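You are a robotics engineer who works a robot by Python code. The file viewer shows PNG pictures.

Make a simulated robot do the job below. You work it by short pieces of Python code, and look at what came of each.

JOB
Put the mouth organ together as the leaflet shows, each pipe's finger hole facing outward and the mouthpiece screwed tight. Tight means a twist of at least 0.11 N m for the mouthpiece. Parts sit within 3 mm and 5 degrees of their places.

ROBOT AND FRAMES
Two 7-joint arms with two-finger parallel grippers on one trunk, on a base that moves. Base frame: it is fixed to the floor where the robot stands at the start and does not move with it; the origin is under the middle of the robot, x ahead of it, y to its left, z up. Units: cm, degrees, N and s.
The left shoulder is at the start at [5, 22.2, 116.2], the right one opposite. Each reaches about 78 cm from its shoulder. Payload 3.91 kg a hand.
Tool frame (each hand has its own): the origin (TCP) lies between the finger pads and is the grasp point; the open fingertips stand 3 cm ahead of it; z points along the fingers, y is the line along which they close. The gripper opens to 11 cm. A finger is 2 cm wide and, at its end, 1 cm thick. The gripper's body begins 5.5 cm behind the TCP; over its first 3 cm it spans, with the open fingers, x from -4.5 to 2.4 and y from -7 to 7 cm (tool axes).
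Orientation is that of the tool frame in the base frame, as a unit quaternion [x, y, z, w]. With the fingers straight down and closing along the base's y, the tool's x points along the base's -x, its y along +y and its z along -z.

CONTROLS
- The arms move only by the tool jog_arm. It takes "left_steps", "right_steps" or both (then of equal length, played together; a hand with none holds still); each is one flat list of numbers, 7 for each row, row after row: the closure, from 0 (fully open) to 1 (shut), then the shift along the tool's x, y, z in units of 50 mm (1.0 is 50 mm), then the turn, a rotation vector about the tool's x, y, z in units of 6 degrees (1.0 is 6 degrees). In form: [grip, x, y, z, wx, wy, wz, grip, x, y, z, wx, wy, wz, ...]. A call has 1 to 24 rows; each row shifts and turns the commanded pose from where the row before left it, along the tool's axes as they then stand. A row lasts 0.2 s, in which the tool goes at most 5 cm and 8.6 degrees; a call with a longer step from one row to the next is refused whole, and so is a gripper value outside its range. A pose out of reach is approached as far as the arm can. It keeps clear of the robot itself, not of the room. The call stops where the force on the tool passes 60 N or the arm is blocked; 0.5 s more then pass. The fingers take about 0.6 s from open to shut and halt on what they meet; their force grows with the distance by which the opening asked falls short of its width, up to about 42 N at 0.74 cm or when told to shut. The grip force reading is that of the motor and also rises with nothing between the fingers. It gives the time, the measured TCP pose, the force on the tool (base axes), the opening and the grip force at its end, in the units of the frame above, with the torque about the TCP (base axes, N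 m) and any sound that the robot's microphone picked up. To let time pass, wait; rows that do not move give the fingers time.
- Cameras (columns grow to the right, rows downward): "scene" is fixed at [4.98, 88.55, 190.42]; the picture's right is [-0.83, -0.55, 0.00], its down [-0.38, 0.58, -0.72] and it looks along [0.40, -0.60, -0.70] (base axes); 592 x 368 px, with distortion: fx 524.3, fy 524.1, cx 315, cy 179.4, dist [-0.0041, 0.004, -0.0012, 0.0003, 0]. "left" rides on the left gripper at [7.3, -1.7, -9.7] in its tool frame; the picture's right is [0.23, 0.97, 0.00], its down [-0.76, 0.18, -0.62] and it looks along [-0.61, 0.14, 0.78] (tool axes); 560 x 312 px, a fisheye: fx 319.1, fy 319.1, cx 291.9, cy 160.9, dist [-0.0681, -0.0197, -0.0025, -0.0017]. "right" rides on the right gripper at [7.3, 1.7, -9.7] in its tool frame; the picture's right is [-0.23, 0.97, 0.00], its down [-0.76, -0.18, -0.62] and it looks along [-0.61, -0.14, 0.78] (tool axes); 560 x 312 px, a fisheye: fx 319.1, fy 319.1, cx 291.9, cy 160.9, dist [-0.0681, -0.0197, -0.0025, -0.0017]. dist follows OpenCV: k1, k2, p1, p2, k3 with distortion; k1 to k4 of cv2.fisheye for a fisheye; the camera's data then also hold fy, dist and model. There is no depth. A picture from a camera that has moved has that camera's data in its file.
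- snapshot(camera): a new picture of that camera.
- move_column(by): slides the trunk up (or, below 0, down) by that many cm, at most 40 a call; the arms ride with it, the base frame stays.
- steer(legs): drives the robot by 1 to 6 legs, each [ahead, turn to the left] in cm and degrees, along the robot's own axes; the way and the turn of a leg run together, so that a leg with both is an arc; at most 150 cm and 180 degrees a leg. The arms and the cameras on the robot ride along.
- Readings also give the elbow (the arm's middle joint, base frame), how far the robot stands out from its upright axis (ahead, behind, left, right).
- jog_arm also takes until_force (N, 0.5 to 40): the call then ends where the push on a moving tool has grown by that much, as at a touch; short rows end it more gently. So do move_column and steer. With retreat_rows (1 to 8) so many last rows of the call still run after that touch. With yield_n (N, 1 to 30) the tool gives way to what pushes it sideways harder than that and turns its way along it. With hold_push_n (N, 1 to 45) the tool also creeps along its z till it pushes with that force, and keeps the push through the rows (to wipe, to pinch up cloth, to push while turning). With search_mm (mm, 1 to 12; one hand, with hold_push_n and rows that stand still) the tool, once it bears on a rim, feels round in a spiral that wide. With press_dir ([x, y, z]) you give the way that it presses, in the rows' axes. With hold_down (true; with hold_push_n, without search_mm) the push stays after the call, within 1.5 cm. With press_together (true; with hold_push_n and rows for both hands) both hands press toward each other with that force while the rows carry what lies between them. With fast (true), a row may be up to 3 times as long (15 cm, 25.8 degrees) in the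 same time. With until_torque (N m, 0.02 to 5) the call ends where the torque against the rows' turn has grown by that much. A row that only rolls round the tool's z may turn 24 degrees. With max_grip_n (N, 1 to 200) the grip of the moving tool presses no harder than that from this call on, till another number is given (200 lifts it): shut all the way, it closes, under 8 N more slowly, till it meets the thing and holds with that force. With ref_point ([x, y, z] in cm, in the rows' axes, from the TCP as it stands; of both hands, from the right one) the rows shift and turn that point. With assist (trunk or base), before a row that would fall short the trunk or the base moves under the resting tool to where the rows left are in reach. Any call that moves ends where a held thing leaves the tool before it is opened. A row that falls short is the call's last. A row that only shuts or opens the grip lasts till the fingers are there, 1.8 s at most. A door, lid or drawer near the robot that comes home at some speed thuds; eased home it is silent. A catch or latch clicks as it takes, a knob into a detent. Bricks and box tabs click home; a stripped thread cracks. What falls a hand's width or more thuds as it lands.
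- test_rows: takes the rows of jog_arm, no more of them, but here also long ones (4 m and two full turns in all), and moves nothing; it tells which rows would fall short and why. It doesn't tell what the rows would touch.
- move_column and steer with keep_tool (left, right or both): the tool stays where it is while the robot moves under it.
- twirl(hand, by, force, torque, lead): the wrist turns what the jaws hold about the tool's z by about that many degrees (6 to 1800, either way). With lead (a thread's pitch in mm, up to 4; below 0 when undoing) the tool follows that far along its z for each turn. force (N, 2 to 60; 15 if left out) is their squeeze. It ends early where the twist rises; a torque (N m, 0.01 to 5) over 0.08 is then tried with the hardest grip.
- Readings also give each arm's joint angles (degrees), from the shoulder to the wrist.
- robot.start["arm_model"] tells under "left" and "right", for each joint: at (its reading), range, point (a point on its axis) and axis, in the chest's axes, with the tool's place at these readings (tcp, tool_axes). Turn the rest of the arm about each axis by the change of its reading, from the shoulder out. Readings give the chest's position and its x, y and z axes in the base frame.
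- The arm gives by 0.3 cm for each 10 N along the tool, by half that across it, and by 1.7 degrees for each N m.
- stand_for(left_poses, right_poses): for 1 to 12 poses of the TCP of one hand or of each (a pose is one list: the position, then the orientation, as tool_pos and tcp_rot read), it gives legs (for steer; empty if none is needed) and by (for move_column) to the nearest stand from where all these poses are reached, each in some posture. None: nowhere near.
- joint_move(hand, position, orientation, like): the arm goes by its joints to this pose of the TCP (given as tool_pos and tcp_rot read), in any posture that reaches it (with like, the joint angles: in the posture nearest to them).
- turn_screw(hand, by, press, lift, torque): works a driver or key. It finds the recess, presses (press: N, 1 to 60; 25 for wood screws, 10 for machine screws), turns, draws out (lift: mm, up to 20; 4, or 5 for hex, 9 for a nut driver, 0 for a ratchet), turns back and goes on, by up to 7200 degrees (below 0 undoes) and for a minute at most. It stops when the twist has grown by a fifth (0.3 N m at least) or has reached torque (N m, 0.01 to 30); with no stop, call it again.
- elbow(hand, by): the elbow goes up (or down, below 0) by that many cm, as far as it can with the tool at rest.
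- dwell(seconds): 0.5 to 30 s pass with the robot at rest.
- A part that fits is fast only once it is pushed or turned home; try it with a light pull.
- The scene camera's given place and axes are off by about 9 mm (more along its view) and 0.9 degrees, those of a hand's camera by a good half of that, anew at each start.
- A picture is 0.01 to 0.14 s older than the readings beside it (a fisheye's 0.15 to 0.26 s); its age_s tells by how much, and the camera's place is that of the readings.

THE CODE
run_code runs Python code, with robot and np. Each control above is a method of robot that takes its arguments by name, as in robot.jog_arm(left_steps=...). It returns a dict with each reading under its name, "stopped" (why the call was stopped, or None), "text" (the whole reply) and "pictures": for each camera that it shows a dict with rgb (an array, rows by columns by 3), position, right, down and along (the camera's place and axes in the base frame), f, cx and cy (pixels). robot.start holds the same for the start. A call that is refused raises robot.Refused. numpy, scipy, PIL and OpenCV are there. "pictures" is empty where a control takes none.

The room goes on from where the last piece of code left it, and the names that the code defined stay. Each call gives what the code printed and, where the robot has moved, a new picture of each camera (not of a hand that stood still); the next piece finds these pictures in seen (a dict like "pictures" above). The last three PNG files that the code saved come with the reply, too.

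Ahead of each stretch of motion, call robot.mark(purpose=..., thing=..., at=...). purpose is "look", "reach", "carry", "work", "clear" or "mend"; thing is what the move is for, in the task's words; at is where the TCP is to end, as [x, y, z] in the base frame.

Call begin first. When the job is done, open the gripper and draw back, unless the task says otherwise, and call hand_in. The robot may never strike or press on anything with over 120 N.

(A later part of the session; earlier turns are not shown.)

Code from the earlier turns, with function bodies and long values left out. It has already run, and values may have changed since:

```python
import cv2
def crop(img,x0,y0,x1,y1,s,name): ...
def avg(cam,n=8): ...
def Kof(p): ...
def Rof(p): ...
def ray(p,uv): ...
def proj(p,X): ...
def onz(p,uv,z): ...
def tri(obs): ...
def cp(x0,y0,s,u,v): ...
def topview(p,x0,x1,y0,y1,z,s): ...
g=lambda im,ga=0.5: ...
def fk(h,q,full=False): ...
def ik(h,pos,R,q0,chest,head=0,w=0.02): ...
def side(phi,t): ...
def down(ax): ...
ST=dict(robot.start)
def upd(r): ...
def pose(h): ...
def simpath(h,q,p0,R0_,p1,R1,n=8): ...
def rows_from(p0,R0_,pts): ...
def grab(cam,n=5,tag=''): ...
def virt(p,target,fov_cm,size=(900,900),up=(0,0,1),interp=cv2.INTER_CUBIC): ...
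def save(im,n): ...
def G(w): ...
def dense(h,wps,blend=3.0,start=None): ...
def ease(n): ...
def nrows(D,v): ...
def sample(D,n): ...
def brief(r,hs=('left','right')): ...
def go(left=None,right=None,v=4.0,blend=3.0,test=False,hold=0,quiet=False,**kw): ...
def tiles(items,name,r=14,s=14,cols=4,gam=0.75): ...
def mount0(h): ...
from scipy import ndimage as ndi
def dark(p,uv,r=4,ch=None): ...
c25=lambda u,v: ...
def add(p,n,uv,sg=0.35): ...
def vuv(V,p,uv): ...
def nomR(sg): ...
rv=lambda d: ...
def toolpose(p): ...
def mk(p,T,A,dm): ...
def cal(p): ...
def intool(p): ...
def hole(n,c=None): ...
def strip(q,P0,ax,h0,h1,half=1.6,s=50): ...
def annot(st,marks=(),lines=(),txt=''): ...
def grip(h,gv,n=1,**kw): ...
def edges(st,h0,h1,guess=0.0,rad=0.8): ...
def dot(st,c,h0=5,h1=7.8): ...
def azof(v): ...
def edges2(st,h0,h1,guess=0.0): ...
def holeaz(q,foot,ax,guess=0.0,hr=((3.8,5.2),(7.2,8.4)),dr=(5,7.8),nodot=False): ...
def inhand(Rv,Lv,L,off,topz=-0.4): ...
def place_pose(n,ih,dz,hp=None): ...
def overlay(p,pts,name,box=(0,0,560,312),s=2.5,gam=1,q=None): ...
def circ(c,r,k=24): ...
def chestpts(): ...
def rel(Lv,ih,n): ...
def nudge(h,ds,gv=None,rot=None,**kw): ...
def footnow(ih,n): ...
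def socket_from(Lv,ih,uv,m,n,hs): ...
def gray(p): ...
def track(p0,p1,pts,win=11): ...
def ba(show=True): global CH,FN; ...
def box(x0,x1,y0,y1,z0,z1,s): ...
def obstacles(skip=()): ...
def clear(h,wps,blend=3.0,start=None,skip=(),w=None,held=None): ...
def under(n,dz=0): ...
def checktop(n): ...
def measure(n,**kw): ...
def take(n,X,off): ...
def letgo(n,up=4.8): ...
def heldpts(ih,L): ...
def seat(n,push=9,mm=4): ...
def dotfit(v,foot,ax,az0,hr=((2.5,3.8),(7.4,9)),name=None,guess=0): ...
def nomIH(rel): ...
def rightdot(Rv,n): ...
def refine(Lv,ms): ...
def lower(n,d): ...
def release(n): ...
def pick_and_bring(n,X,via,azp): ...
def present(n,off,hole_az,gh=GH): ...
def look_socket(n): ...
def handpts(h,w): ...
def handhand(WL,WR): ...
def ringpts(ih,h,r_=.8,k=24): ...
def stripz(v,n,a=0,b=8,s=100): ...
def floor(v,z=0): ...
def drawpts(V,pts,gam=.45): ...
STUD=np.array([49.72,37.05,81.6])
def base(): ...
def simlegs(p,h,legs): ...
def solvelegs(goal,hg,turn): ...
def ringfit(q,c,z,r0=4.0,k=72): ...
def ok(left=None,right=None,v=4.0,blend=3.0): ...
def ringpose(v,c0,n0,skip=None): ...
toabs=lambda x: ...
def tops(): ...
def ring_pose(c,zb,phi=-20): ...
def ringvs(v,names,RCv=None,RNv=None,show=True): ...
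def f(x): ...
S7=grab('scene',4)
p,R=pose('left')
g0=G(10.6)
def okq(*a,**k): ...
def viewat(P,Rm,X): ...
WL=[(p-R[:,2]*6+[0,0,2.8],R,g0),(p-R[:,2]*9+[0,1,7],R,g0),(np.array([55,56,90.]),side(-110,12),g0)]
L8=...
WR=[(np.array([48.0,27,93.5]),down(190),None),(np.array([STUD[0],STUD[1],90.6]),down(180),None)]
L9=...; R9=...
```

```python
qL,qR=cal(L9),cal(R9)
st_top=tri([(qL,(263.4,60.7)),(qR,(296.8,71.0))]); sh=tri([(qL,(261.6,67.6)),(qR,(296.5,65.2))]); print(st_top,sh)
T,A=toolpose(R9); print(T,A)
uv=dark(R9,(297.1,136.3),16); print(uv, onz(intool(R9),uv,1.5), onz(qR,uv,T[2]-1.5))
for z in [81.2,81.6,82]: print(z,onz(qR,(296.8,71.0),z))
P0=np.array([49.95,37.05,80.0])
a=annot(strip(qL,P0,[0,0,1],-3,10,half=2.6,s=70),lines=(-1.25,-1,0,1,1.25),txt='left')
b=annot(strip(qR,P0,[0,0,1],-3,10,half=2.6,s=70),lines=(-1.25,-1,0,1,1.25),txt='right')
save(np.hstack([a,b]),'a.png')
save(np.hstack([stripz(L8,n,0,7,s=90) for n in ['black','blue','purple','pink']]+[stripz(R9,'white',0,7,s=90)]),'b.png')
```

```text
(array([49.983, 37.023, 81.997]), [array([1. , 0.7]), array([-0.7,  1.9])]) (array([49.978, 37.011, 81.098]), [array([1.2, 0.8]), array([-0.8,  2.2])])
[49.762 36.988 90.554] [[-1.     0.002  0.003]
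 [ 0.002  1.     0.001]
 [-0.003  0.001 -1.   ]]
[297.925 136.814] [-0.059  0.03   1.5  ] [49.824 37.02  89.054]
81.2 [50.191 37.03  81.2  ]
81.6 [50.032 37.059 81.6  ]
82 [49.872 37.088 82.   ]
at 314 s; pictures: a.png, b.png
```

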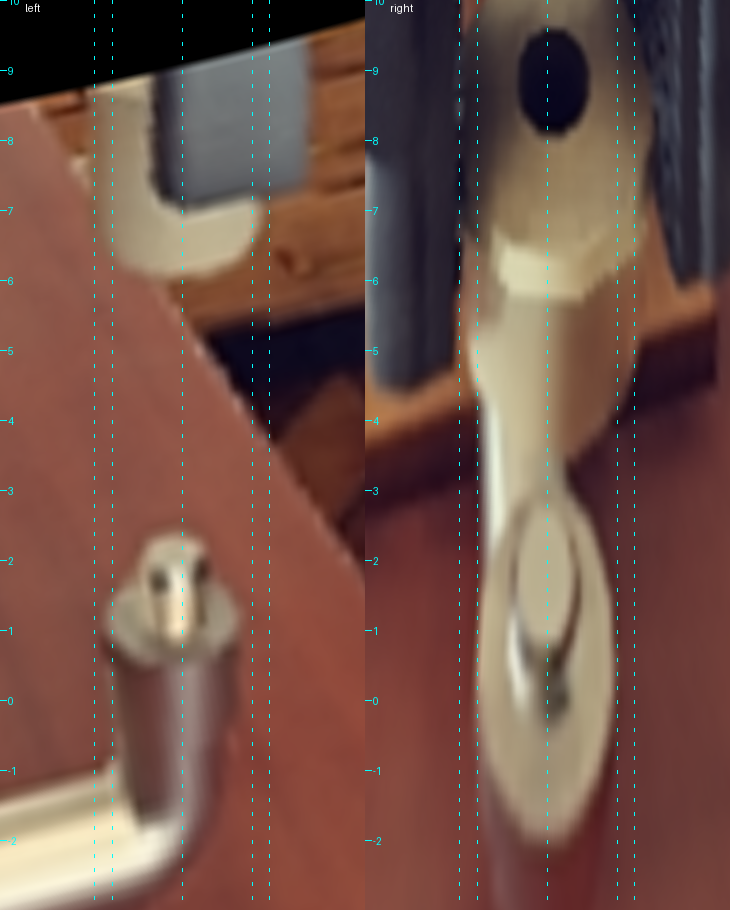

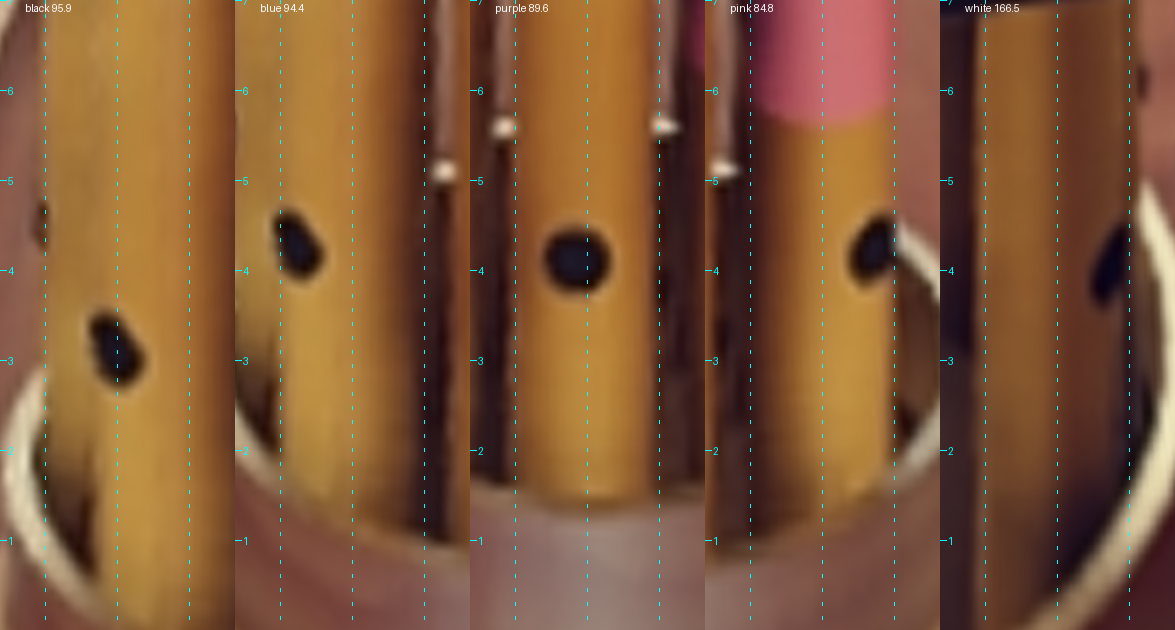

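```python
def holeaz(v,n,plot=None):
    st=strip(cal(v),hole(n),[0,0,1],1.5,7,half=1.3,s=100); im=st['im']; us,hs=st['us'],st['hs']; ch=im[...,0]*.5+im[...,1]*.5
    out=[]
    for (a,b) in [(2.0,2.7),(2.7,3.4),(3.7,4.5),(4.7,5.3),(6,6.9)]:
        pr=ch[(hs>a)&(hs<b)].mean(0); d=np.gradient(ndi.gaussian_filter1d(pr,2))
        l=np.abs(us+.85)<.22; r_=np.abs(us-.75)<.22
        out.append((us[l][np.abs(d[l]).argmax()],us[r_][np.abs(d[r_]).argmax()]))
    return st,np.array(out)
L10=grab('left',16)
from PIL import ImageDraw
ims=[]
for n in ['blue','purple','pink']:
    st,o=holeaz(L10,n); print(n,azof(st['n']),o.tolist(),o.mean(1))
    im=st['im']; us,hs=st['us'],st['hs']; ch=im[...,0]
    u0={'blue':-.6,'purple':-.1,'pink':.55}[n]
    m=(ch<85)&(np.abs(us-u0)<.45)[None]&(np.abs(hs-4.2)<.55)[:,None]; lab,_=ndi.label(m); k=lab[np.abs(hs-4.2).argmin(),np.abs(us-u0).argmin()]; m=lab==k
    UU,HH=np.meshgrid(us,hs); print('   hole',UU[m].mean().round(3),HH[m].mean().round(3),UU[m].min(),UU[m].max(),np.cov(UU[m],HH[m]))
    st['im']=g(im,.6); ims.append(annot(st,lines=(-.8,0,.8),txt=n))
save(cv2.resize(np.hstack(ims),None,fx=1.7,fy=1.7,interpolation=cv2.INTER_CUBIC),'a.png')
st,o=holeaz(L10,'purple'); hs=st['hs']
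for (a,b) in [(2.2,3.4),(4.7,5.3)]:
    print(np.c_[st['us'],st['im'][(hs>a)&(hs<b)].mean(0)][20:240:4].round(2).T[[0,1,2]].round(2).tolist())
```

```text
blue 94.42640851931735 [[-0.87, 0.97], [-0.84, 0.97], [-0.9, 0.97], [-0.69, 0.86], [-0.84, 0.87]] [0.05  0.065 0.035 0.085 0.015]
   hole -0.68 4.33 -0.92 -0.42 [[ 0.015 -0.008]
 [-0.008  0.033]]
purple 89.59872302819338 [[-0.94, 0.62], [-0.92, 0.66], [-0.92, 0.67], [-0.93, 0.67], [-1.06, 0.86]] [-0.16  -0.13  -0.125 -0.13  -0.1  ]
   hole -0.187 4.196 -0.53 0.15 [[ 0.03 -0.  ]
 [-0.    0.03]]
pink 84.75968601504347 [[-0.66, 0.69], [-0.69, 0.68], [-0.73, 0.8], [-1.06, 0.57], [-1.06, 0.61]] [ 0.015 -0.005  0.035 -0.245 -0.225]
   hole 0.61 4.183 0.21 1.0 [[ 0.043 -0.03 ]
 [-0.03   0.07 ]]
[[-1.1, -1.06, -1.02, -0.98, -0.94, -0.9, -0.86, -0.82, -0.78, -0.74, -0.7, -0.66, -0.62, -0.58, -0.54, -0.5, -0.46, -0.42, -0.38, -0.34, -0.3, -0.26, -0.22, -0.18, -0.14, -0.1, -0.06, -0.02, 0.02, 0.06, 0.1, 0.14, 0.18, 0.22, 0.26, 0.3, 0.34, 0.38, 0.42, 0.46, 0.5, 0.54, 0.58, 0.62, 0.66, 0.7, 0.74, 0.78, 0.82, 0.86, 0.9, 0.94, 0.98, 1.02, 1.06], [41.05, 40.35, 44.36, 52.5, 70.89, 89.49, 107.78, 114.6, 121.16, 126.14, 130.76, 135.32, 139.24, 144.09, 147.78, 152.47, 155.16, 158.92, 161.14, 163.98, 165.83, 167.87, 169.64, 171.04, 172.22, 172.73, 173.01, 172.96, 173.71, 174.68, 174.35, 173.14, 170.27, 167.35, 163.68, 161.05, 158.13, 154.87, 151.4, 146.65, 141.96, 133.87, 125.89, 109.01, 92.55, 75.14, 64.75, 57.4, 55.24, 54.97, 53.98, 52.98, 50.4, 48.3, 47.85], [20.47, 19.02, 20.79, 25.87, 39.23, 53.65, 66.64, 70.1, 73.45, 76.61, 80.18, 83.97, 87.78, 92.51, 96.36, 101.34, 104.32, 108.65, 111.31, 114.81, 117.17, 119.77, 121.98, 123.71, 125.18, 125.82, 126.22, 126.16, 126.83, 127.66, 126.98, 125.43, 121.95, 118.5, 114.17, 110.97, 107.55, 103.82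, 100.2, 95.53, 91.43, 85.04, 79.14, 66.1, 53.17, 40.31, 33.29, 29.09, 28.86, 29.74, 29.56, 28.66, 26.06, 23.38, 22.01]]
[[-1.1, -1.06, -1.02, -0.98, -0.94, -0.9, -0.86, -0.82, -0.78, -0.74, -0.7, -0.66, -0.62, -0.58, -0.54, -0.5, -0.46, -0.42, -0.38, -0.34, -0.3, -0.26, -0.22, -0.18, -0.14, -0.1, -0.06, -0.02, 0.02, 0.06, 0.1, 0.14, 0.18, 0.22, 0.26, 0.3, 0.34, 0.38, 0.42, 0.46, 0.5, 0.54, 0.58, 0.62, 0.66, 0.7, 0.74, 0.78, 0.82, 0.86, 0.9, 0.94, 0.98, 1.02, 1.06], [53.69, 49.51, 50.74, 58.18, 76.68, 95.87, 111.08, 114.75, 120.74, 124.03, 129.49, 133.82, 139.47, 143.17, 147.54, 150.49, 153.6, 155.82, 157.73, 158.98, 160.06, 161.33, 162.52, 163.58, 164.35, 165.14, 165.64, 166.03, 166.16, 166.64, 166.95, 166.42, 165.39, 163.76, 162.17, 159.42, 157.12, 153.67, 151.08, 146.28, 142.26, 135.2, 130.3, 113.55, 91.74, 67.24, 52.74, 43.87, 42.02, 41.75, 39.49, 38.27, 38.11, 41.38, 47.23], [25.89, 21.95, 22.05, 27.11, 41.28, 56.34, 66.55, 67.19, 69.98, 71.95, 76.11, 80.0, 85.29, 88.86, 93.24, 96.29, 99.61, 101.98, 104.09, 105.52, 106.81, 108.33, 109.71, 110.92, 111.7, 112.4, 112.72, 112.85, 112.74, 112.95, 113.0, 112.06, 110.64, 108.39, 106.29, 102.99, 100.39, 96.69, 94.02, 89.64, 86.17, 81.31, 78.89, 67.12, 50.2, 32.04, 22.48, 18.24, 19.25, 20.72, 19.3, 17.6, 16.49, 17.61, 20.78]]
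at 314 s; pictures: a.png
```

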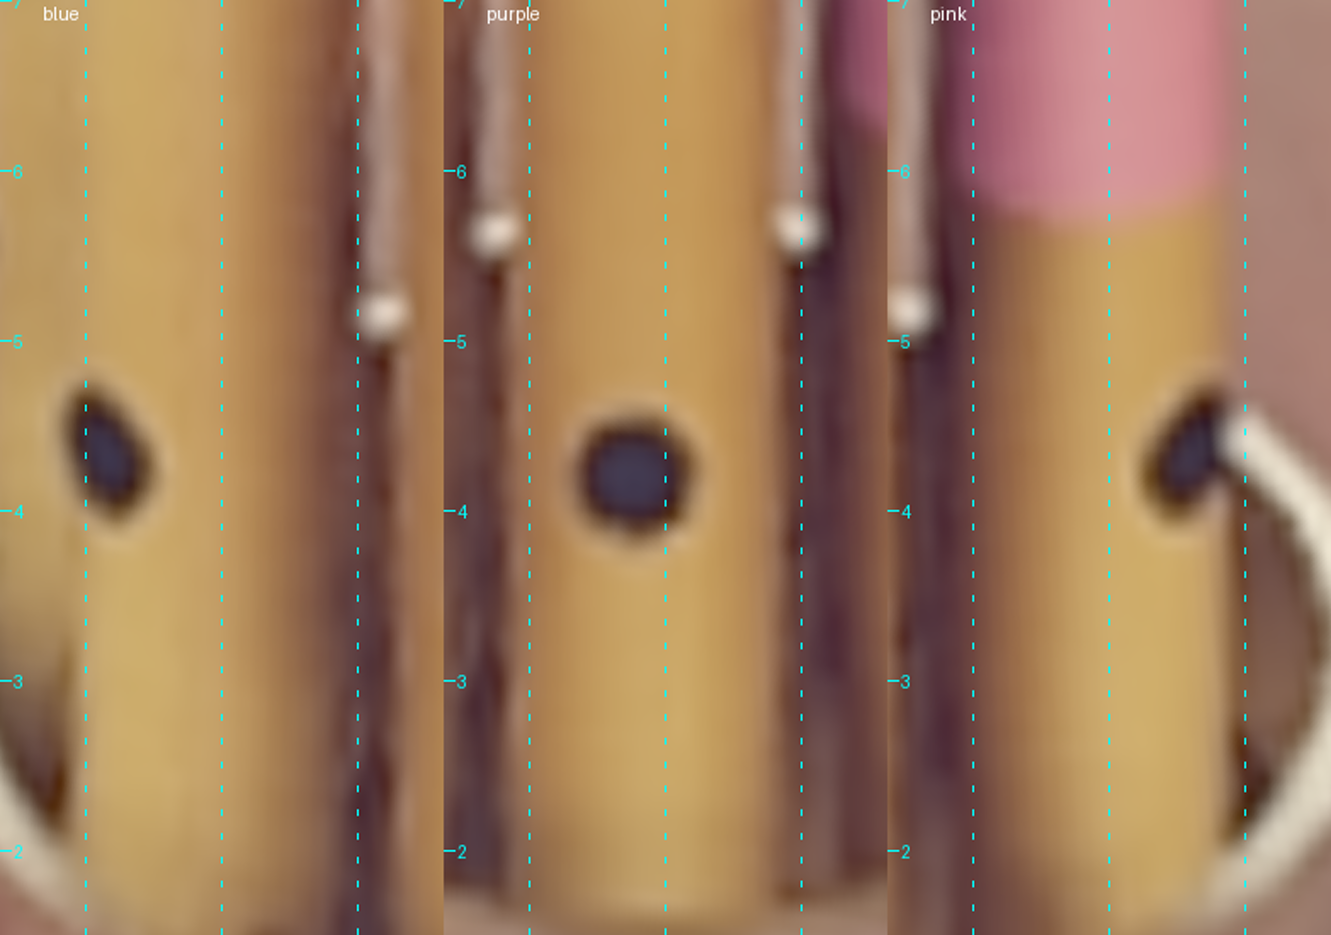

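```python
r=nudge('right',[[.03,.04,-.5],[.02,.04,-.5]]+[[0,0,-.5]]*5+[[0,0,-.3]]*2+[[0,0,-.15]]*10,until_force=3)
r=upd(robot.dwell(seconds=0.5)); brief(r,['right']); print(r.get('right_mean force'))
L11=grab('left',8); R11=grab('right',6); S11=grab('scene',6)
a=annot(strip(cal(L11),P0,[0,0,1],-3,10,half=2.6,s=70),lines=(-1.25,-1,0,1,1.25),txt='left')
b=annot(strip(cal(R11),P0,[0,0,1],-6,7,half=2.6,s=70),lines=(-1.25,-1,0,1,1.25),txt='right')
save(np.hstack([a,b]),'a.png'); crop(S11['rgb'],190,190,350,350,6,'b.png')
print(dark(R11,(297.1,136.3),16))
```

```text
t 317.4 stopped: stopped in row 13 (right hand): the force on the tool changed by as much as was asked; the commanded pose now lies on the row's line, as far along as the tool got | sound: []
  right [49.83, 37.09, 86.29] F [0.3, 0.1, 1.2] T [-0.08, -0.01, 0.02] w 2.53 19.9 q [81.2, 20.3, -85.3, 95.3, 81.7, -92.2, 69.7]
t 317.9 stopped: None | sound: []
  right [49.8, 37.11, 86.3] F [1.1, -1.1, 0.4] T [-0.06, -0.07, -0.01] w 2.53 20.2 q [81.2, 20.3, -85.3, 95.4, 81.6, -92.3, 69.9]
[0.37, -1.14, 0.5]
[297.321 136.802]
at 318 s; pictures: scene, right, a.png, b.png
```

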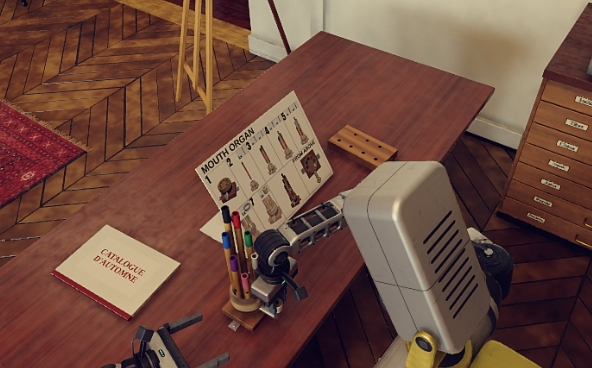

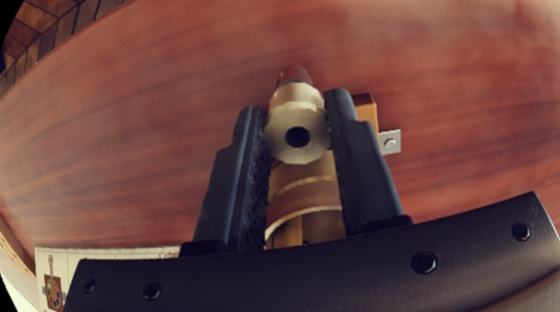

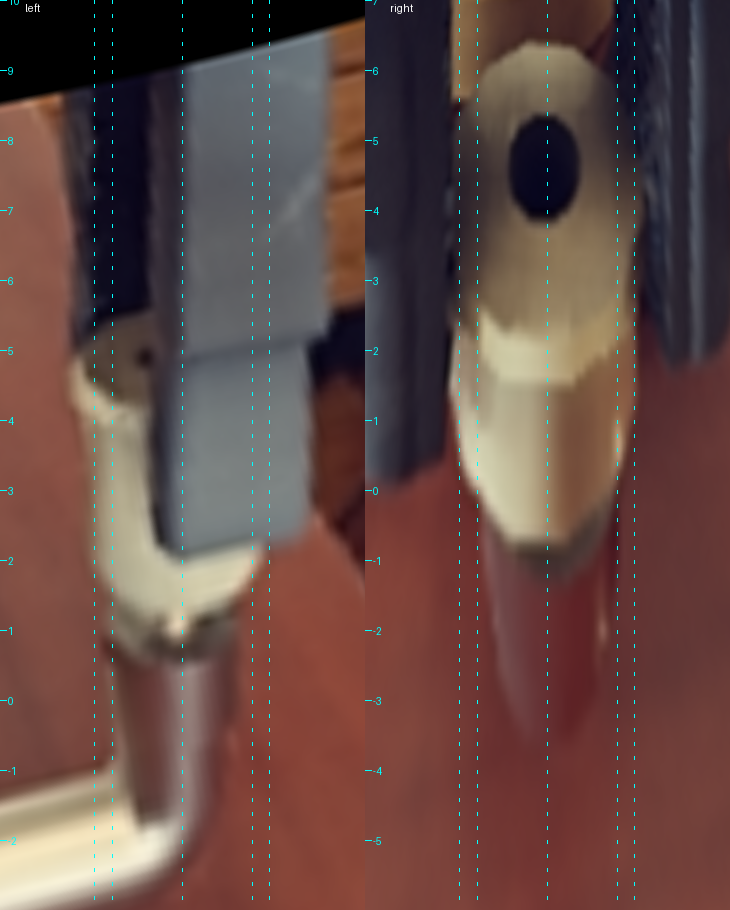

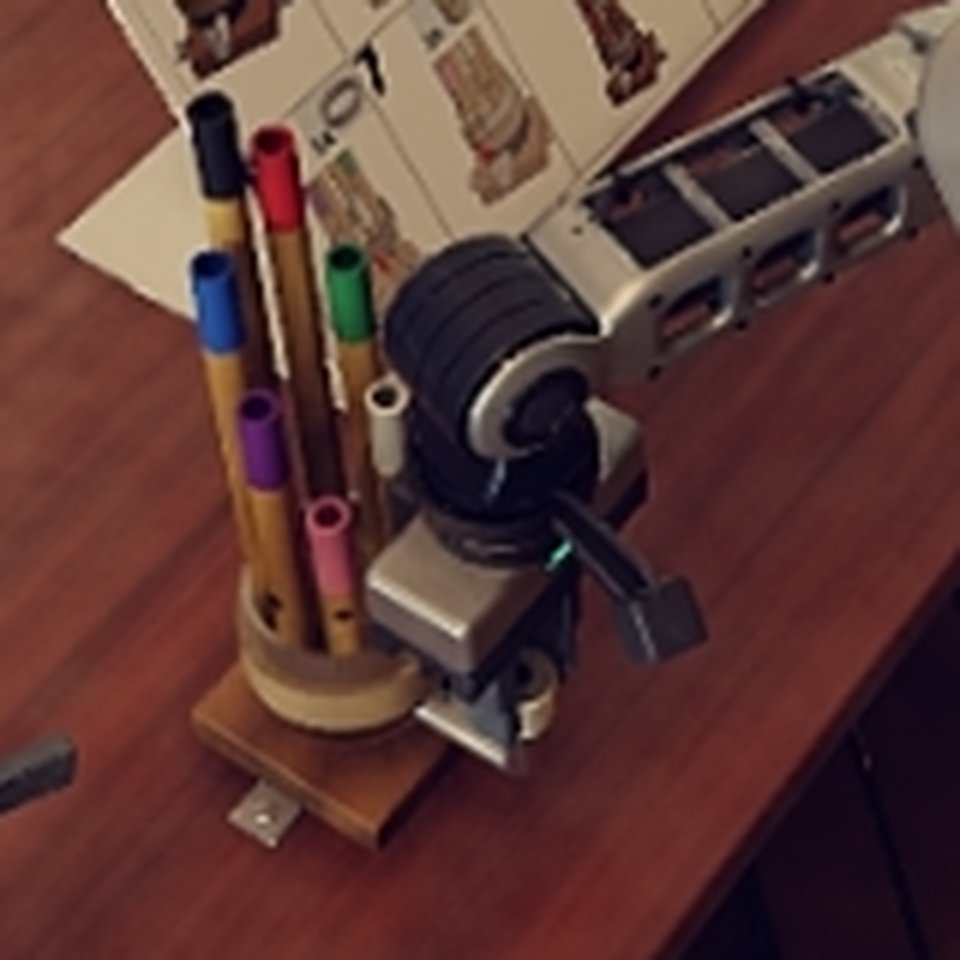

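```python
T,A=pose('right')
def edges(x0,x1,y0,y1,z0,z1,s=.35):
    P=[]
    for y in (y0,y1):
        for z in (z0,z1): P+=[[x,y,z] for x in np.arange(x0,x1,s)]
    for x in (x0,x1):
        for z in (z0,z1): P+=[[x,y,z] for y in np.arange(y0,y1,s)]
        for y in (y0,y1): P+=[[x,y,z] for z in np.arange(z0,z1,s)]
    return np.array(P)
E=np.vstack([edges(-2.4,2.4,-7,7,-8.7,-5.5),edges(-4.5,-2.4,-2.5,2.5,-8.7,-5.5)])
S12=grab('scene',12)
overlay(S12,np.vstack([T+E@A.T,tops()]),'a.png',(220,230,320,330),10,gam=.6)
T1,A1=S7['rpose']
overlay(S7,T1+E@A1.T,'b.png',(300,130,380,220),11,gam=.6)
print(ST["right joints allow a turn about the tool's z of"])
```

```text
[100.0, -240.0]
at 318 s; pictures: a.png, b.png
```

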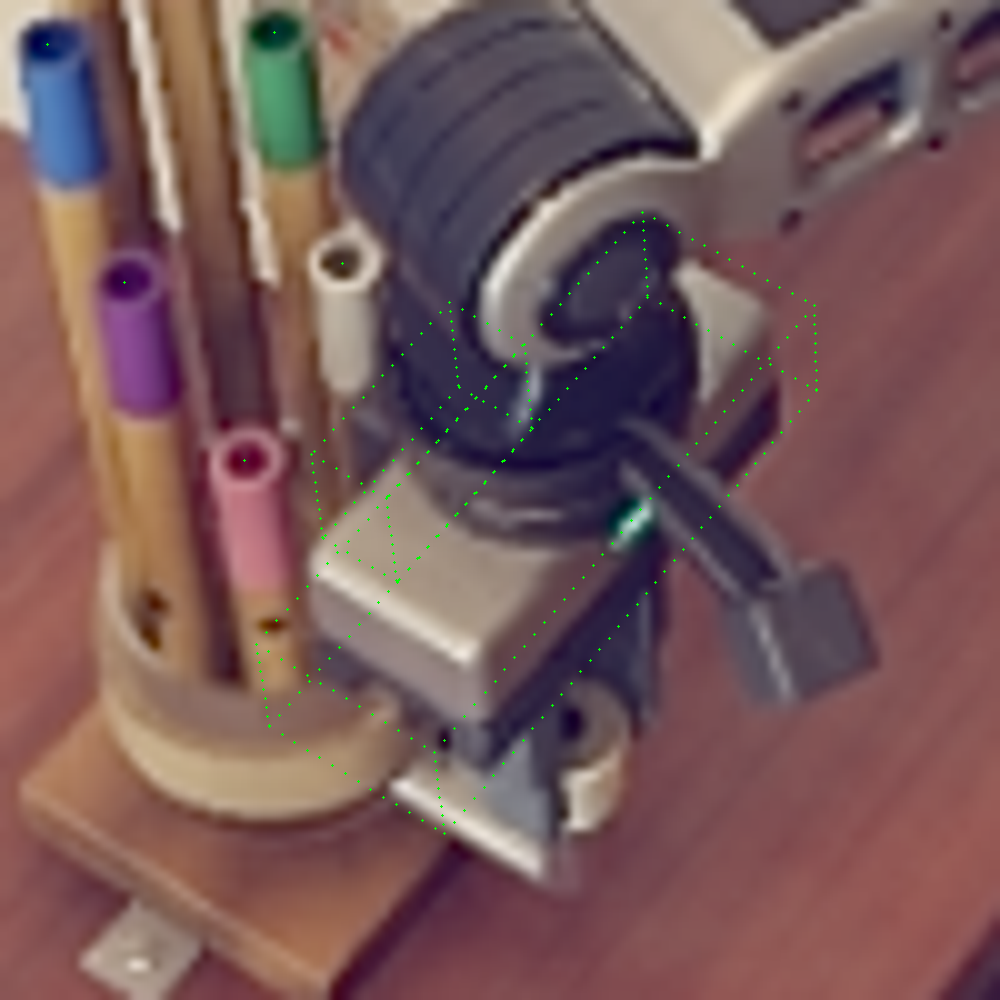

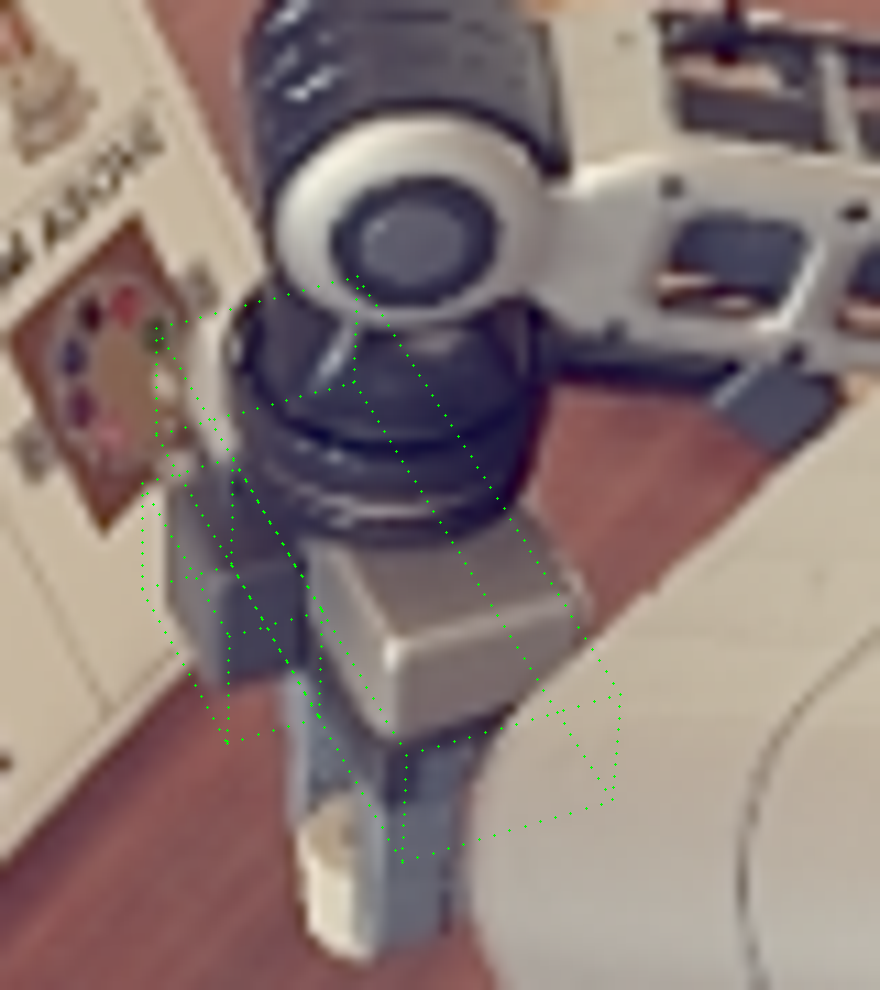

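```python
q=intool(L8)
for uv in [(45,275),(73,211),(493,264)]:
    d=ray(q,uv); print([ (q['position']+d*(x-q['position'][0])/d[0]).round(2) for x in (2.2,2.4)])
def azr(): return azof(pose('right')[1][:,0])%360
robot.mark(purpose='work',thing='mouthpiece',at=[49.8,37.1,85.6])
r=upd(robot.jog_arm(right_steps=[1,0,0,0,0,0,0]+[1,0,0,0,0,0,8/6]*5+[1,0,0,0,0,0,0]*2,hold_push_n=4,until_torque=0.12,max_grip_n=15)); brief(r,['right']); print(azr(),r.get('right_mean force'))
print(r['text'][-500:])
def look(tag='a.png'):
    global Lm,Rm_
    Lm=grab('left',8); Rm_=grab('right',5)
    a=annot(strip(cal(Lm),P0,[0,0,1],-2,7,half=2.6,s=80),lines=(-1.25,0,1.25),txt='left')
    b=annot(strip(cal(Rm_),P0,[0,0,1],-2,7,half=2.6,s=80),lines=(-1.25,0,1.25),txt='right')
    save(np.hstack([a,b]),tag); print('hole px',dark(Rm_,(297.1,136.3),16))
look()
```

```text
[array([ 2.2 , -5.53, -7.47]), array([ 2.4 , -5.39, -7.54])]
[array([ 2.2 , -5.52, -5.61]), array([ 2.4 , -5.38, -5.74])]
[array([ 2.2 ,  5.72, -5.54]), array([ 2.4 ,  5.44, -5.68])]
t 319.8 stopped: None | sound: []
  right [49.79, 37.02, 85.89] F [1.8, -3.4, 4.7] T [-0.01, 0.11, 0.06] w 2.51 16.0 q [78.6, 19.9, -82.8, 95.0, 79.3, -94.3, 109.5]
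139.86726811582412 [0.93, -2.74, 3.34]
]
right_ft_torque: [-0.01, 0.11, 0.06]
right_grip_width: 2.51
right_grip_force: 16.0
right_joint angles: [78.6, 19.9, -82.8, 95.0, 79.3, -94.3, 109.5]
right_elbow: [37.69, 10.88, 103.33]
right joints allow a turn about the tool's z of: [60.0, -280.0]
trunk travel left (down, up): [-32.8, 15.4]
robot x, y, heading: [7.05, 44.03, -4.9]
stands out: [56.8, 29.3, 47.4, 36.4]
chest position: [7.23, 44.1, 108.66]
chest axes: [[0.9966, -0.0828, 0.0002], [0.0828, 0.9966, 0.0002], [-0.0002, -0.0002, 1.0]]
hole px [298.104 137.034]
at 320 s; pictures: scene, right, a.png
```

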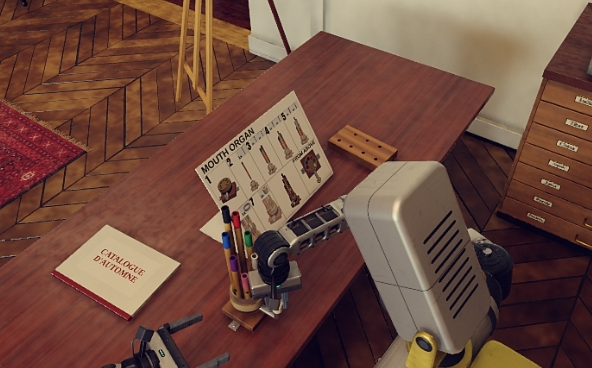

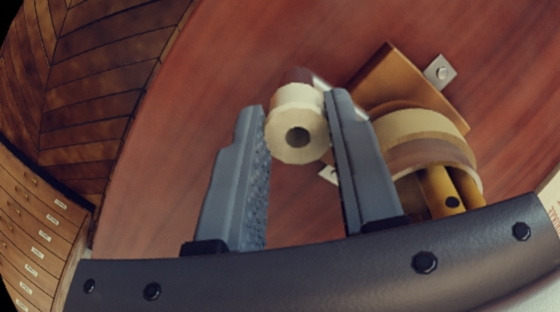

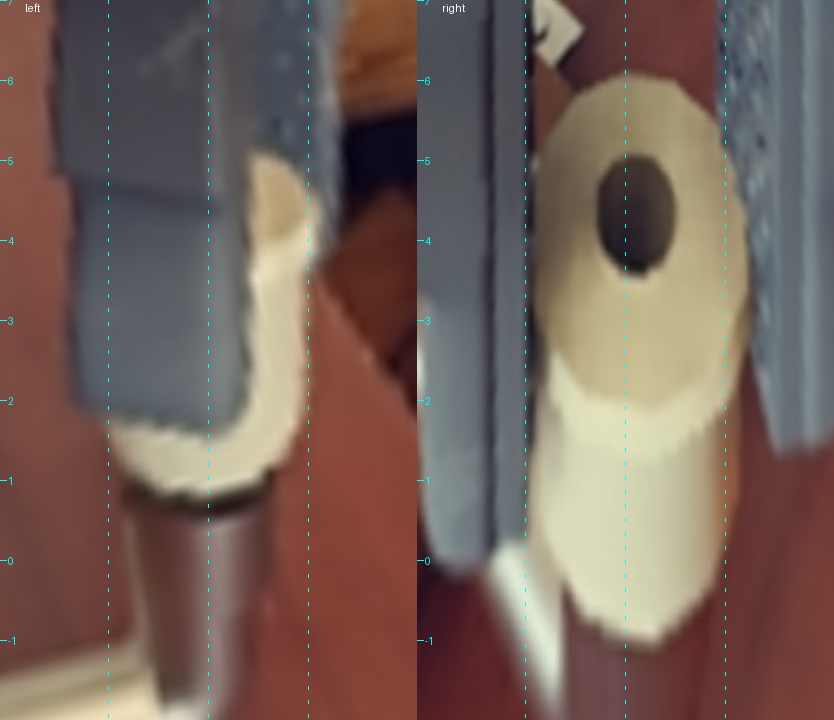

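```python
def edge(v,q=None):
    q=cal(L11) if q is None else q; q=dict(q); q['rgb']=v['rgb']
    st=strip(q,P0,[0,0,1],-3.4,2,half=3.2,s=100); us,hs=st['us'],st['hs']
    pr=st['im'][:,np.abs(us+.15)<.2,1].mean(1); d=-np.gradient(ndi.gaussian_filter1d(pr,2)); m=(hs>0)&(hs<1.35); e=hs[m][d[m].argmax()]
    pr=st['im'][:,np.abs(us+2.6)<.3,1].mean(1); d=-np.gradient(ndi.gaussian_filter1d(pr,2)); m=hs<-2; ref=hs[m][d[m].argmax()]
    return round(e,3),round(ref,3)
print(edge(L11),edge(Lm))
GO=G(3.6)
def regrip(az=219,shift=(0,0,0),f=15):
    p,R=pose('right'); a=az-azr(); n=int(np.ceil(abs(a)/22)); d=(R.T@np.array(shift,float)/5).tolist()
    rows=[GO]+d+[0,0,0]+[GO,0,0,0,0,0,0]*(1 if any(shift) else 0)+[GO,0,0,0,0,0,-a/n/6]*n+[1,0,0,0,0,0,0]
    r=upd(robot.jog_arm(right_steps=rows,max_grip_n=f)); brief(r,['right']); return r
def turn(az=139,step=16,push=3,tq=0.1,tail=0):
    a=azr()-az; n=int(np.ceil(abs(a)/step)); kw=dict(hold_push_n=push) if push else {}
    r=upd(robot.jog_arm(right_steps=[1,0,0,0,0,0,a/n/6]*n+[1,0,0,0,0,0,0]*tail,until_torque=tq,**kw)); brief(r,['right']); print('   az %.1f'%azr(),r.get('right_mean force')); return r
r=regrip(shift=(.015,-.04,.1)); print(azr())
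R13=grab('right',6); print(edge(grab('left',6)))
if not r['stopped']:
    r=turn(tail=2); look(); print(edge(Lm))
crop(R13['rgb'],0,0,560,312,2,'b.png')
```

```text
(np.float64(0.93), np.float64(-3.16)) (np.float64(0.86), np.float64(-3.18))
t 322.6 stopped: None | sound: []
  right [50.03, 36.92, 85.74] F [2.2, -3.6, 0.0] T [0.01, -0.01, 0.01] w 2.56 11.6 q [81.2, 20.2, -86.1, 94.8, 81.6, -91.7, 30.7]
218.79073342387346
(np.float64(0.9), np.float64(-3.17))
t 324.5 stopped: None | sound: []
  right [50.03, 36.94, 85.69] F [1.4, -3.9, 5.5] T [-0.11, 0.0, 0.0] w 2.56 12.2 q [76.5, 19.6, -80.4, 94.7, 77.5, -96.1, 109.3]
   az 139.4 [1.98, -3.21, 3.52]
hole px [297.665 135.754]
(np.float64(0.81), np.float64(-3.18))
at 325 s; pictures: scene, a.png, b.png
```

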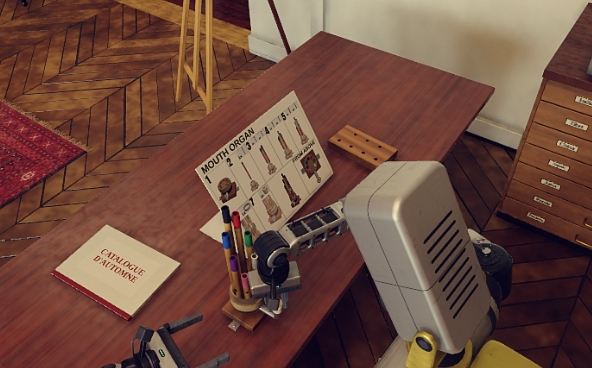

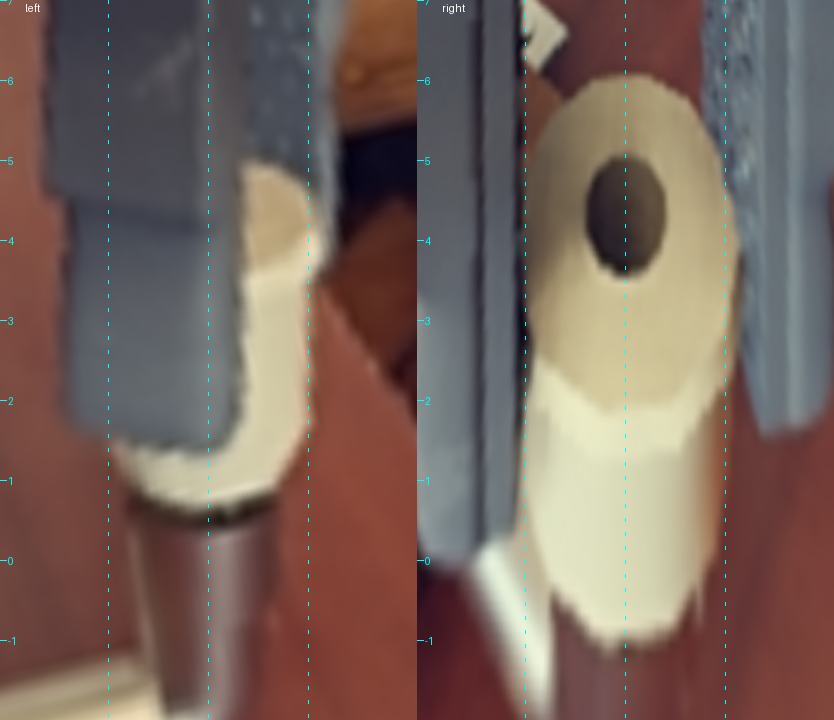

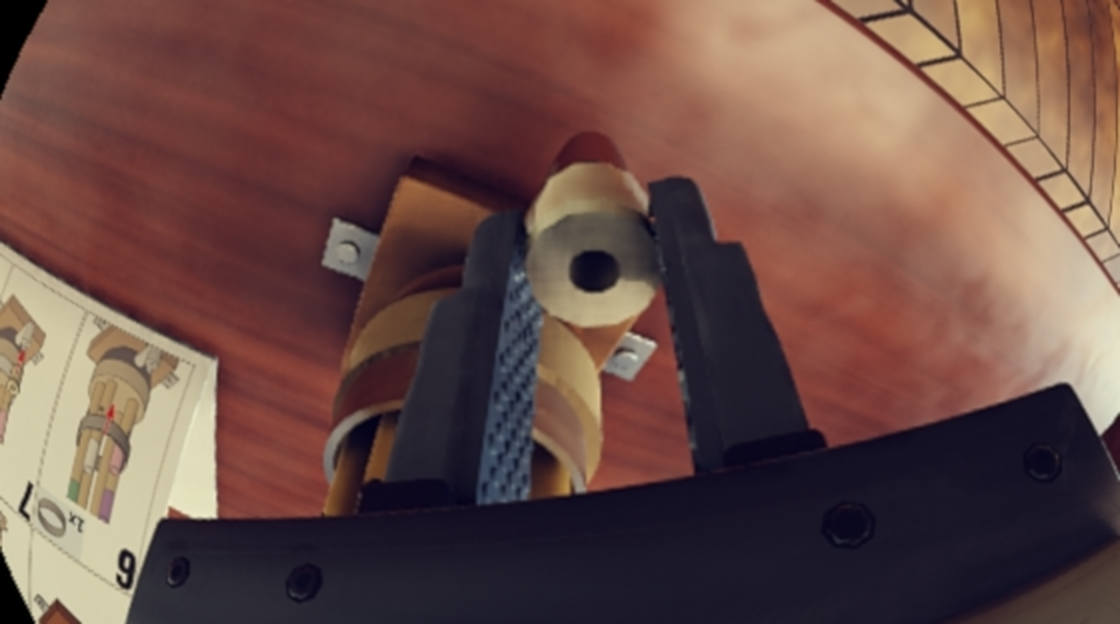

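```python
sh=(.06,-.1,.1)
for i in range(2):
    r=regrip(shift=sh)
    if r['stopped']: break
    r=turn(tail=2,step=20); look(); print(edge(Lm))
    if r['stopped']: break
    F=np.array(r['right_mean force']); sh=(.025*F[0],.025*F[1],.12)
```

```text
t 327.3 stopped: None | sound: []
  right [49.83, 37.01, 85.68] F [2.0, -0.9, 0.3] T [0.04, 0.01, 0.02] w 2.63 12.0 q [79.3, 20.2, -83.9, 94.8, 80.2, -93.2, 30.4]
t 328.7 stopped: None | sound: []
  right [49.83, 37.05, 85.65] F [1.3, -3.3, 2.3] T [-0.01, 0.04, 0.01] w 2.57 12.4 q [74.2, 19.3, -77.6, 94.8, 75.4, -98.1, 108.9]
   az 139.3 [1.03, -2.64, 2.92]
hole px [297.574 136.222]
(np.float64(0.81), np.float64(-3.16))
t 331.6 stopped: None | sound: []
  right [49.79, 36.97, 85.67] F [0.2, -0.8, -0.9] T [0.0, 0.01, 0.0] w 2.64 12.2 q [77.8, 20.2, -82.2, 95.1, 78.8, -94.4, 29.6]
t 333.2 stopped: None | sound: []
  right [49.87, 37.01, 85.61] F [-0.7, 1.3, 2.0] T [-0.01, -0.02, -0.04] w 2.64 11.8 q [72.2, 18.9, -75.2, 94.8, 73.6, -99.9, 108.9]
   az 138.6 [-0.69, 1.58, 2.67]
hole px [297.896 136.808]
(np.float64(0.77), np.float64(-3.16))
at 333 s; pictures: scene, a.png
```

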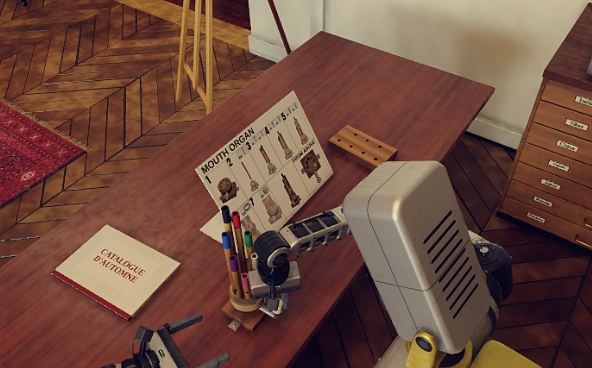

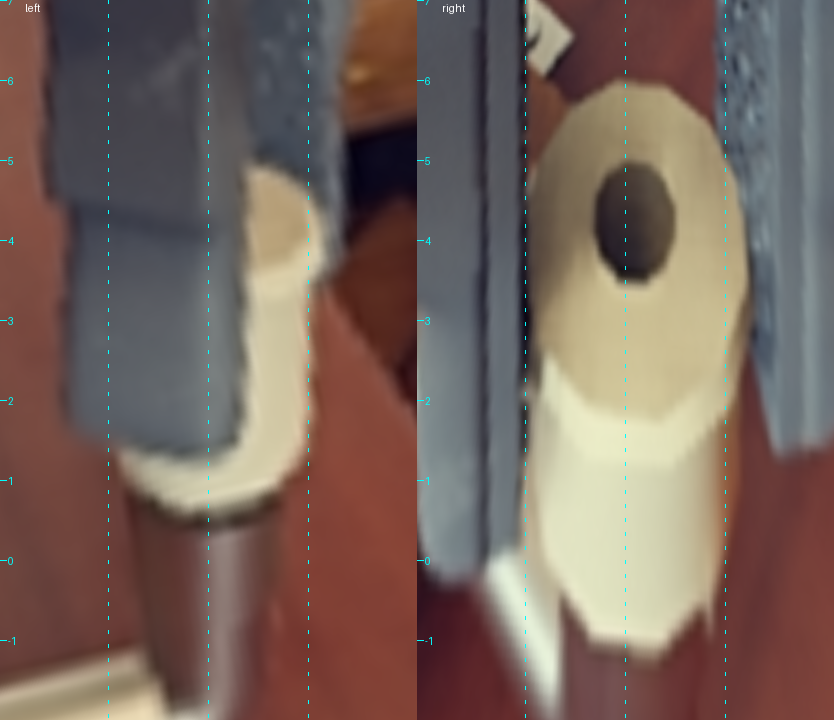

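```python
def turn2(az=139,step=20,tq=0.08,dz=.035):
    a=azr()-az; n=int(np.ceil(abs(a)/step-.1))
    r=upd(robot.jog_arm(right_steps=[1,0,0,dz/n/5,0,0,a/n/6]*n,until_torque=tq)); brief(r,['right']); return r
sh=(-.01,.02,.08)
for i in range(4):
    r=regrip(shift=sh,f=9)
    if r['stopped']: break
    r=turn2(); Lm=grab('left',8); print('   az %.1f'%azr(),edge(Lm),ST['right_elbow'])
    if r['stopped']: break
    F=np.array(r['right_ft_force']); sh=(.02*F[0],.02*F[1],0) if np.hypot(F[0],F[1])>2.5 else (0,0,0)
look()
```

```text
t 336.2 stopped: None | sound: []
  right [49.83, 36.95, 85.68] F [-0.3, -0.5, 0.1] T [0.03, 0.04, 0.0] w 2.62 7.6 q [76.4, 20.0, -80.7, 95.1, 77.5, -95.5, 29.4]
t 337.4 stopped: None | sound: []
  right [49.94, 37.07, 85.59] F [0.9, 2.1, -0.2] T [0.07, 0.01, 0.03] w 2.62 7.4 q [71.5, 18.9, -74.7, 95.0, 73.0, -100.2, 108.6]
   az 138.8 (np.float64(0.78), np.float64(-3.15)) [37.19, 11.48, 100.03]
t 340.2 stopped: None | sound: []
  right [49.84, 36.77, 85.58] F [-0.3, -0.2, -0.1] T [0.01, -0.01, 0.0] w 2.54 5.7 q [76.1, 20.1, -80.3, 95.3, 77.2, -95.7, 29.4]
t 341.5 stopped: None | sound: []
  right [49.78, 37.01, 85.47] F [-0.8, 2.4, 0.2] T [0.02, 0.0, 0.02] w 2.54 5.9 q [72.3, 19.0, -75.7, 95.0, 73.7, -99.4, 108.8]
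   az 139.0 (np.float64(0.77), np.float64(-3.14)) [37.12, 11.56, 100.39]
t 344.2 stopped: None | sound: []
  right [49.74, 36.9, 85.45] F [0.0, 0.0, 0.0] T [0.0, -0.02, 0.04] w 2.58 7.9 q [76.1, 20.0, -80.5, 95.0, 77.3, -95.4, 29.7]
t 345.5 stopped: None | sound: []
  right [49.9, 36.97, 85.44] F [0.7, 0.0, 0.0] T [0.03, -0.02, 0.05] w 2.58 7.2 q [72.3, 18.9, -75.6, 94.8, 73.6, -99.6, 108.5]
   az 139.3 (np.float64(0.65), np.float64(-3.15)) [37.33, 11.33, 100.07]
t 348.0 stopped: None | sound: []
  right [49.91, 36.92, 85.48] F [0.9, -0.9, 0.4] T [-0.03, -0.01, -0.02] w 2.62 8.6 q [76.5, 20.0, -80.8, 94.9, 77.6, -95.3, 29.6]
t 349.3 stopped: None | sound: []
  right [49.91, 36.96, 85.45] F [1.0, -2.4, 0.5] T [-0.03, -0.05, 0.04] w 2.62 8.6 q [71.6, 18.7, -74.9, 94.8, 72.9, -100.1, 108.9]
   az 138.5 (np.float64(0.62), np.float64(-3.15)) [37.21, 11.56, 100.08]
hole px [297.561 136.718]
at 349 s; pictures: scene, a.png
```

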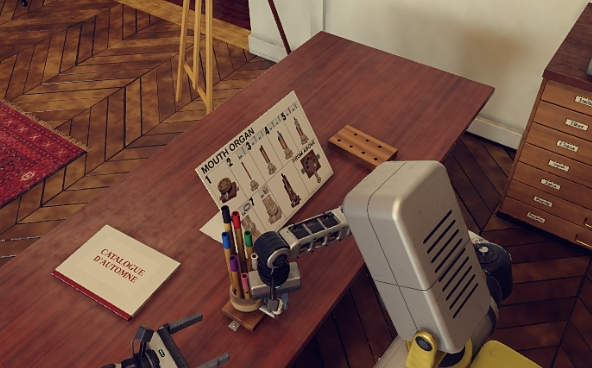

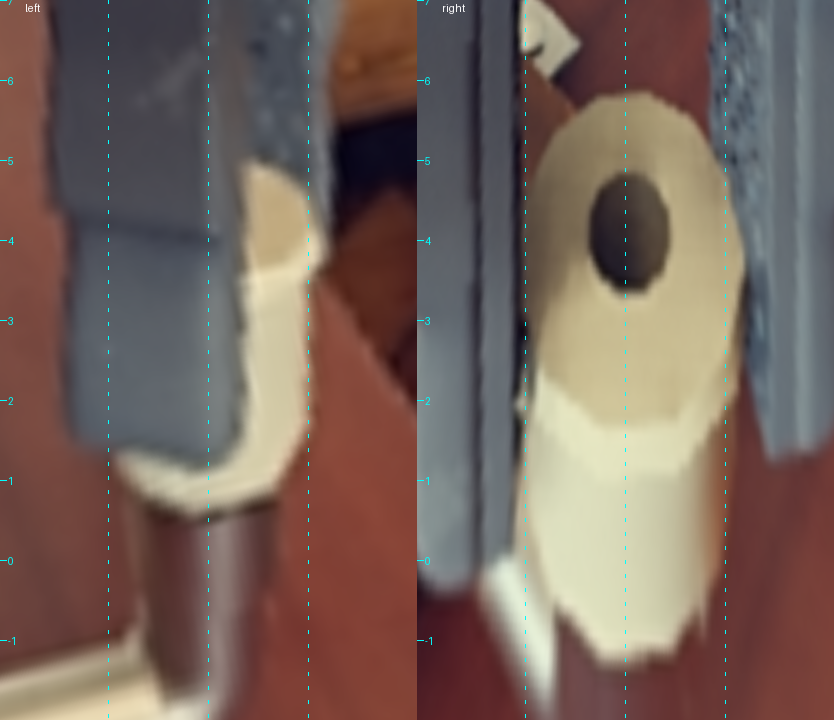

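```python
sh=(0,0,0)
for i in range(5):
    r=regrip(shift=sh,f=10)
    if r['stopped']: break
    r=turn2(step=16); Lm=grab('left',8); print('   az %.1f'%azr(),edge(Lm),ST['right_elbow'])
    if r['stopped'] or r['right_ft_torque'][2]>0.085: break
    F=np.array(r['right_ft_force']); sh=(.015*F[0],.015*F[1],0) if np.hypot(F[0],F[1])>3.5 else (0,0,0)
look()
```

```text
t 351.8 stopped: None | sound: []
  right [49.95, 36.96, 85.43] F [1.9, -1.0, -0.5] T [-0.03, -0.02, 0.01] w 2.62 6.8 q [76.8, 19.8, -81.4, 94.7, 77.7, -95.1, 29.0]
t 353.4 stopped: None | sound: []
  right [49.94, 36.93, 85.39] F [2.3, -1.6, -0.4] T [-0.1, -0.06, 0.03] w 2.62 6.4 q [72.1, 18.9, -75.5, 94.7, 73.3, -99.8, 108.7]
   az 138.8 (np.float64(0.61), np.float64(-3.15)) [37.22, 11.45, 100.46]
t 356.0 stopped: None | sound: []
  right [49.95, 37.01, 85.42] F [1.0, -1.2, 0.2] T [0.0, -0.02, -0.02] w 2.57 11.4 q [76.2, 19.8, -80.8, 94.6, 77.4, -95.5, 29.6]
t 357.4 stopped: None | sound: []
  right [49.94, 37.02, 85.38] F [0.4, -1.0, 2.9] T [0.01, 0.05, -0.01] w 2.56 10.9 q [71.9, 19.0, -75.5, 94.6, 73.4, -99.4, 108.3]
   az 139.1 (np.float64(0.58), np.float64(-3.16)) [37.2, 11.34, 100.31]
t 360.2 stopped: None | sound: []
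  right [49.84, 36.91, 85.37] F [0.6, -0.8, 0.1] T [0.01, 0.01, -0.04] w 2.58 7.0 q [76.2, 20.0, -80.8, 95.0, 77.3, -95.3, 29.5]
t 361.7 stopped: None | sound: []
  right [49.88, 37.04, 85.34] F [0.6, 0.2, 0.3] T [0.02, 0.01, -0.01] w 2.58 6.7 q [72.1, 19.0, -75.8, 94.8, 73.6, -99.3, 108.6]
   az 139.0 (np.float64(0.54), np.float64(-3.15)) [37.2, 11.24, 100.4]
t 364.2 stopped: None | sound: []
  right [49.98, 37.01, 85.32] F [1.4, -1.9, 0.0] T [0.02, 0.03, 0.03] w 2.64 9.5 q [76.4, 20.0, -81.2, 94.9, 77.4, -95.0, 29.5]
t 365.6 stopped: None | sound: []
  right [49.99, 37.04, 85.29] F [0.2, -3.5, 0.5] T [0.05, -0.05, 0.02] w 2.63 9.7 q [72.8, 19.0, -76.7, 94.7, 73.9, -98.7, 109.1]
   az 138.5 (np.float64(0.48), np.float64(-3.16)) [37.34, 11.51, 100.53]
t 368.8 stopped: None | sound: []
  right [49.82, 36.89, 85.22] F [0.0, -1.0, 1.3] T [-0.03, -0.01, -0.02] w 2.64 8.3 q [76.5, 20.1, -81.5, 94.8, 77.8, -94.8, 29.3]
t 370.2 stopped: None | sound: []
  right [49.72, 37.07, 85.18] F [-1.0, 2.8, 0.2] T [-0.02, -0.01, 0.02] w 2.64 8.3 q [72.1, 19.0, -75.9, 94.8, 73.7, -99.1, 108.5]
   az 139.1 (np.float64(0.47), np.float64(-3.15)) [37.01, 11.11, 100.07]
hole px [298.018 140.033]
at 370 s; pictures: scene, a.png
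```

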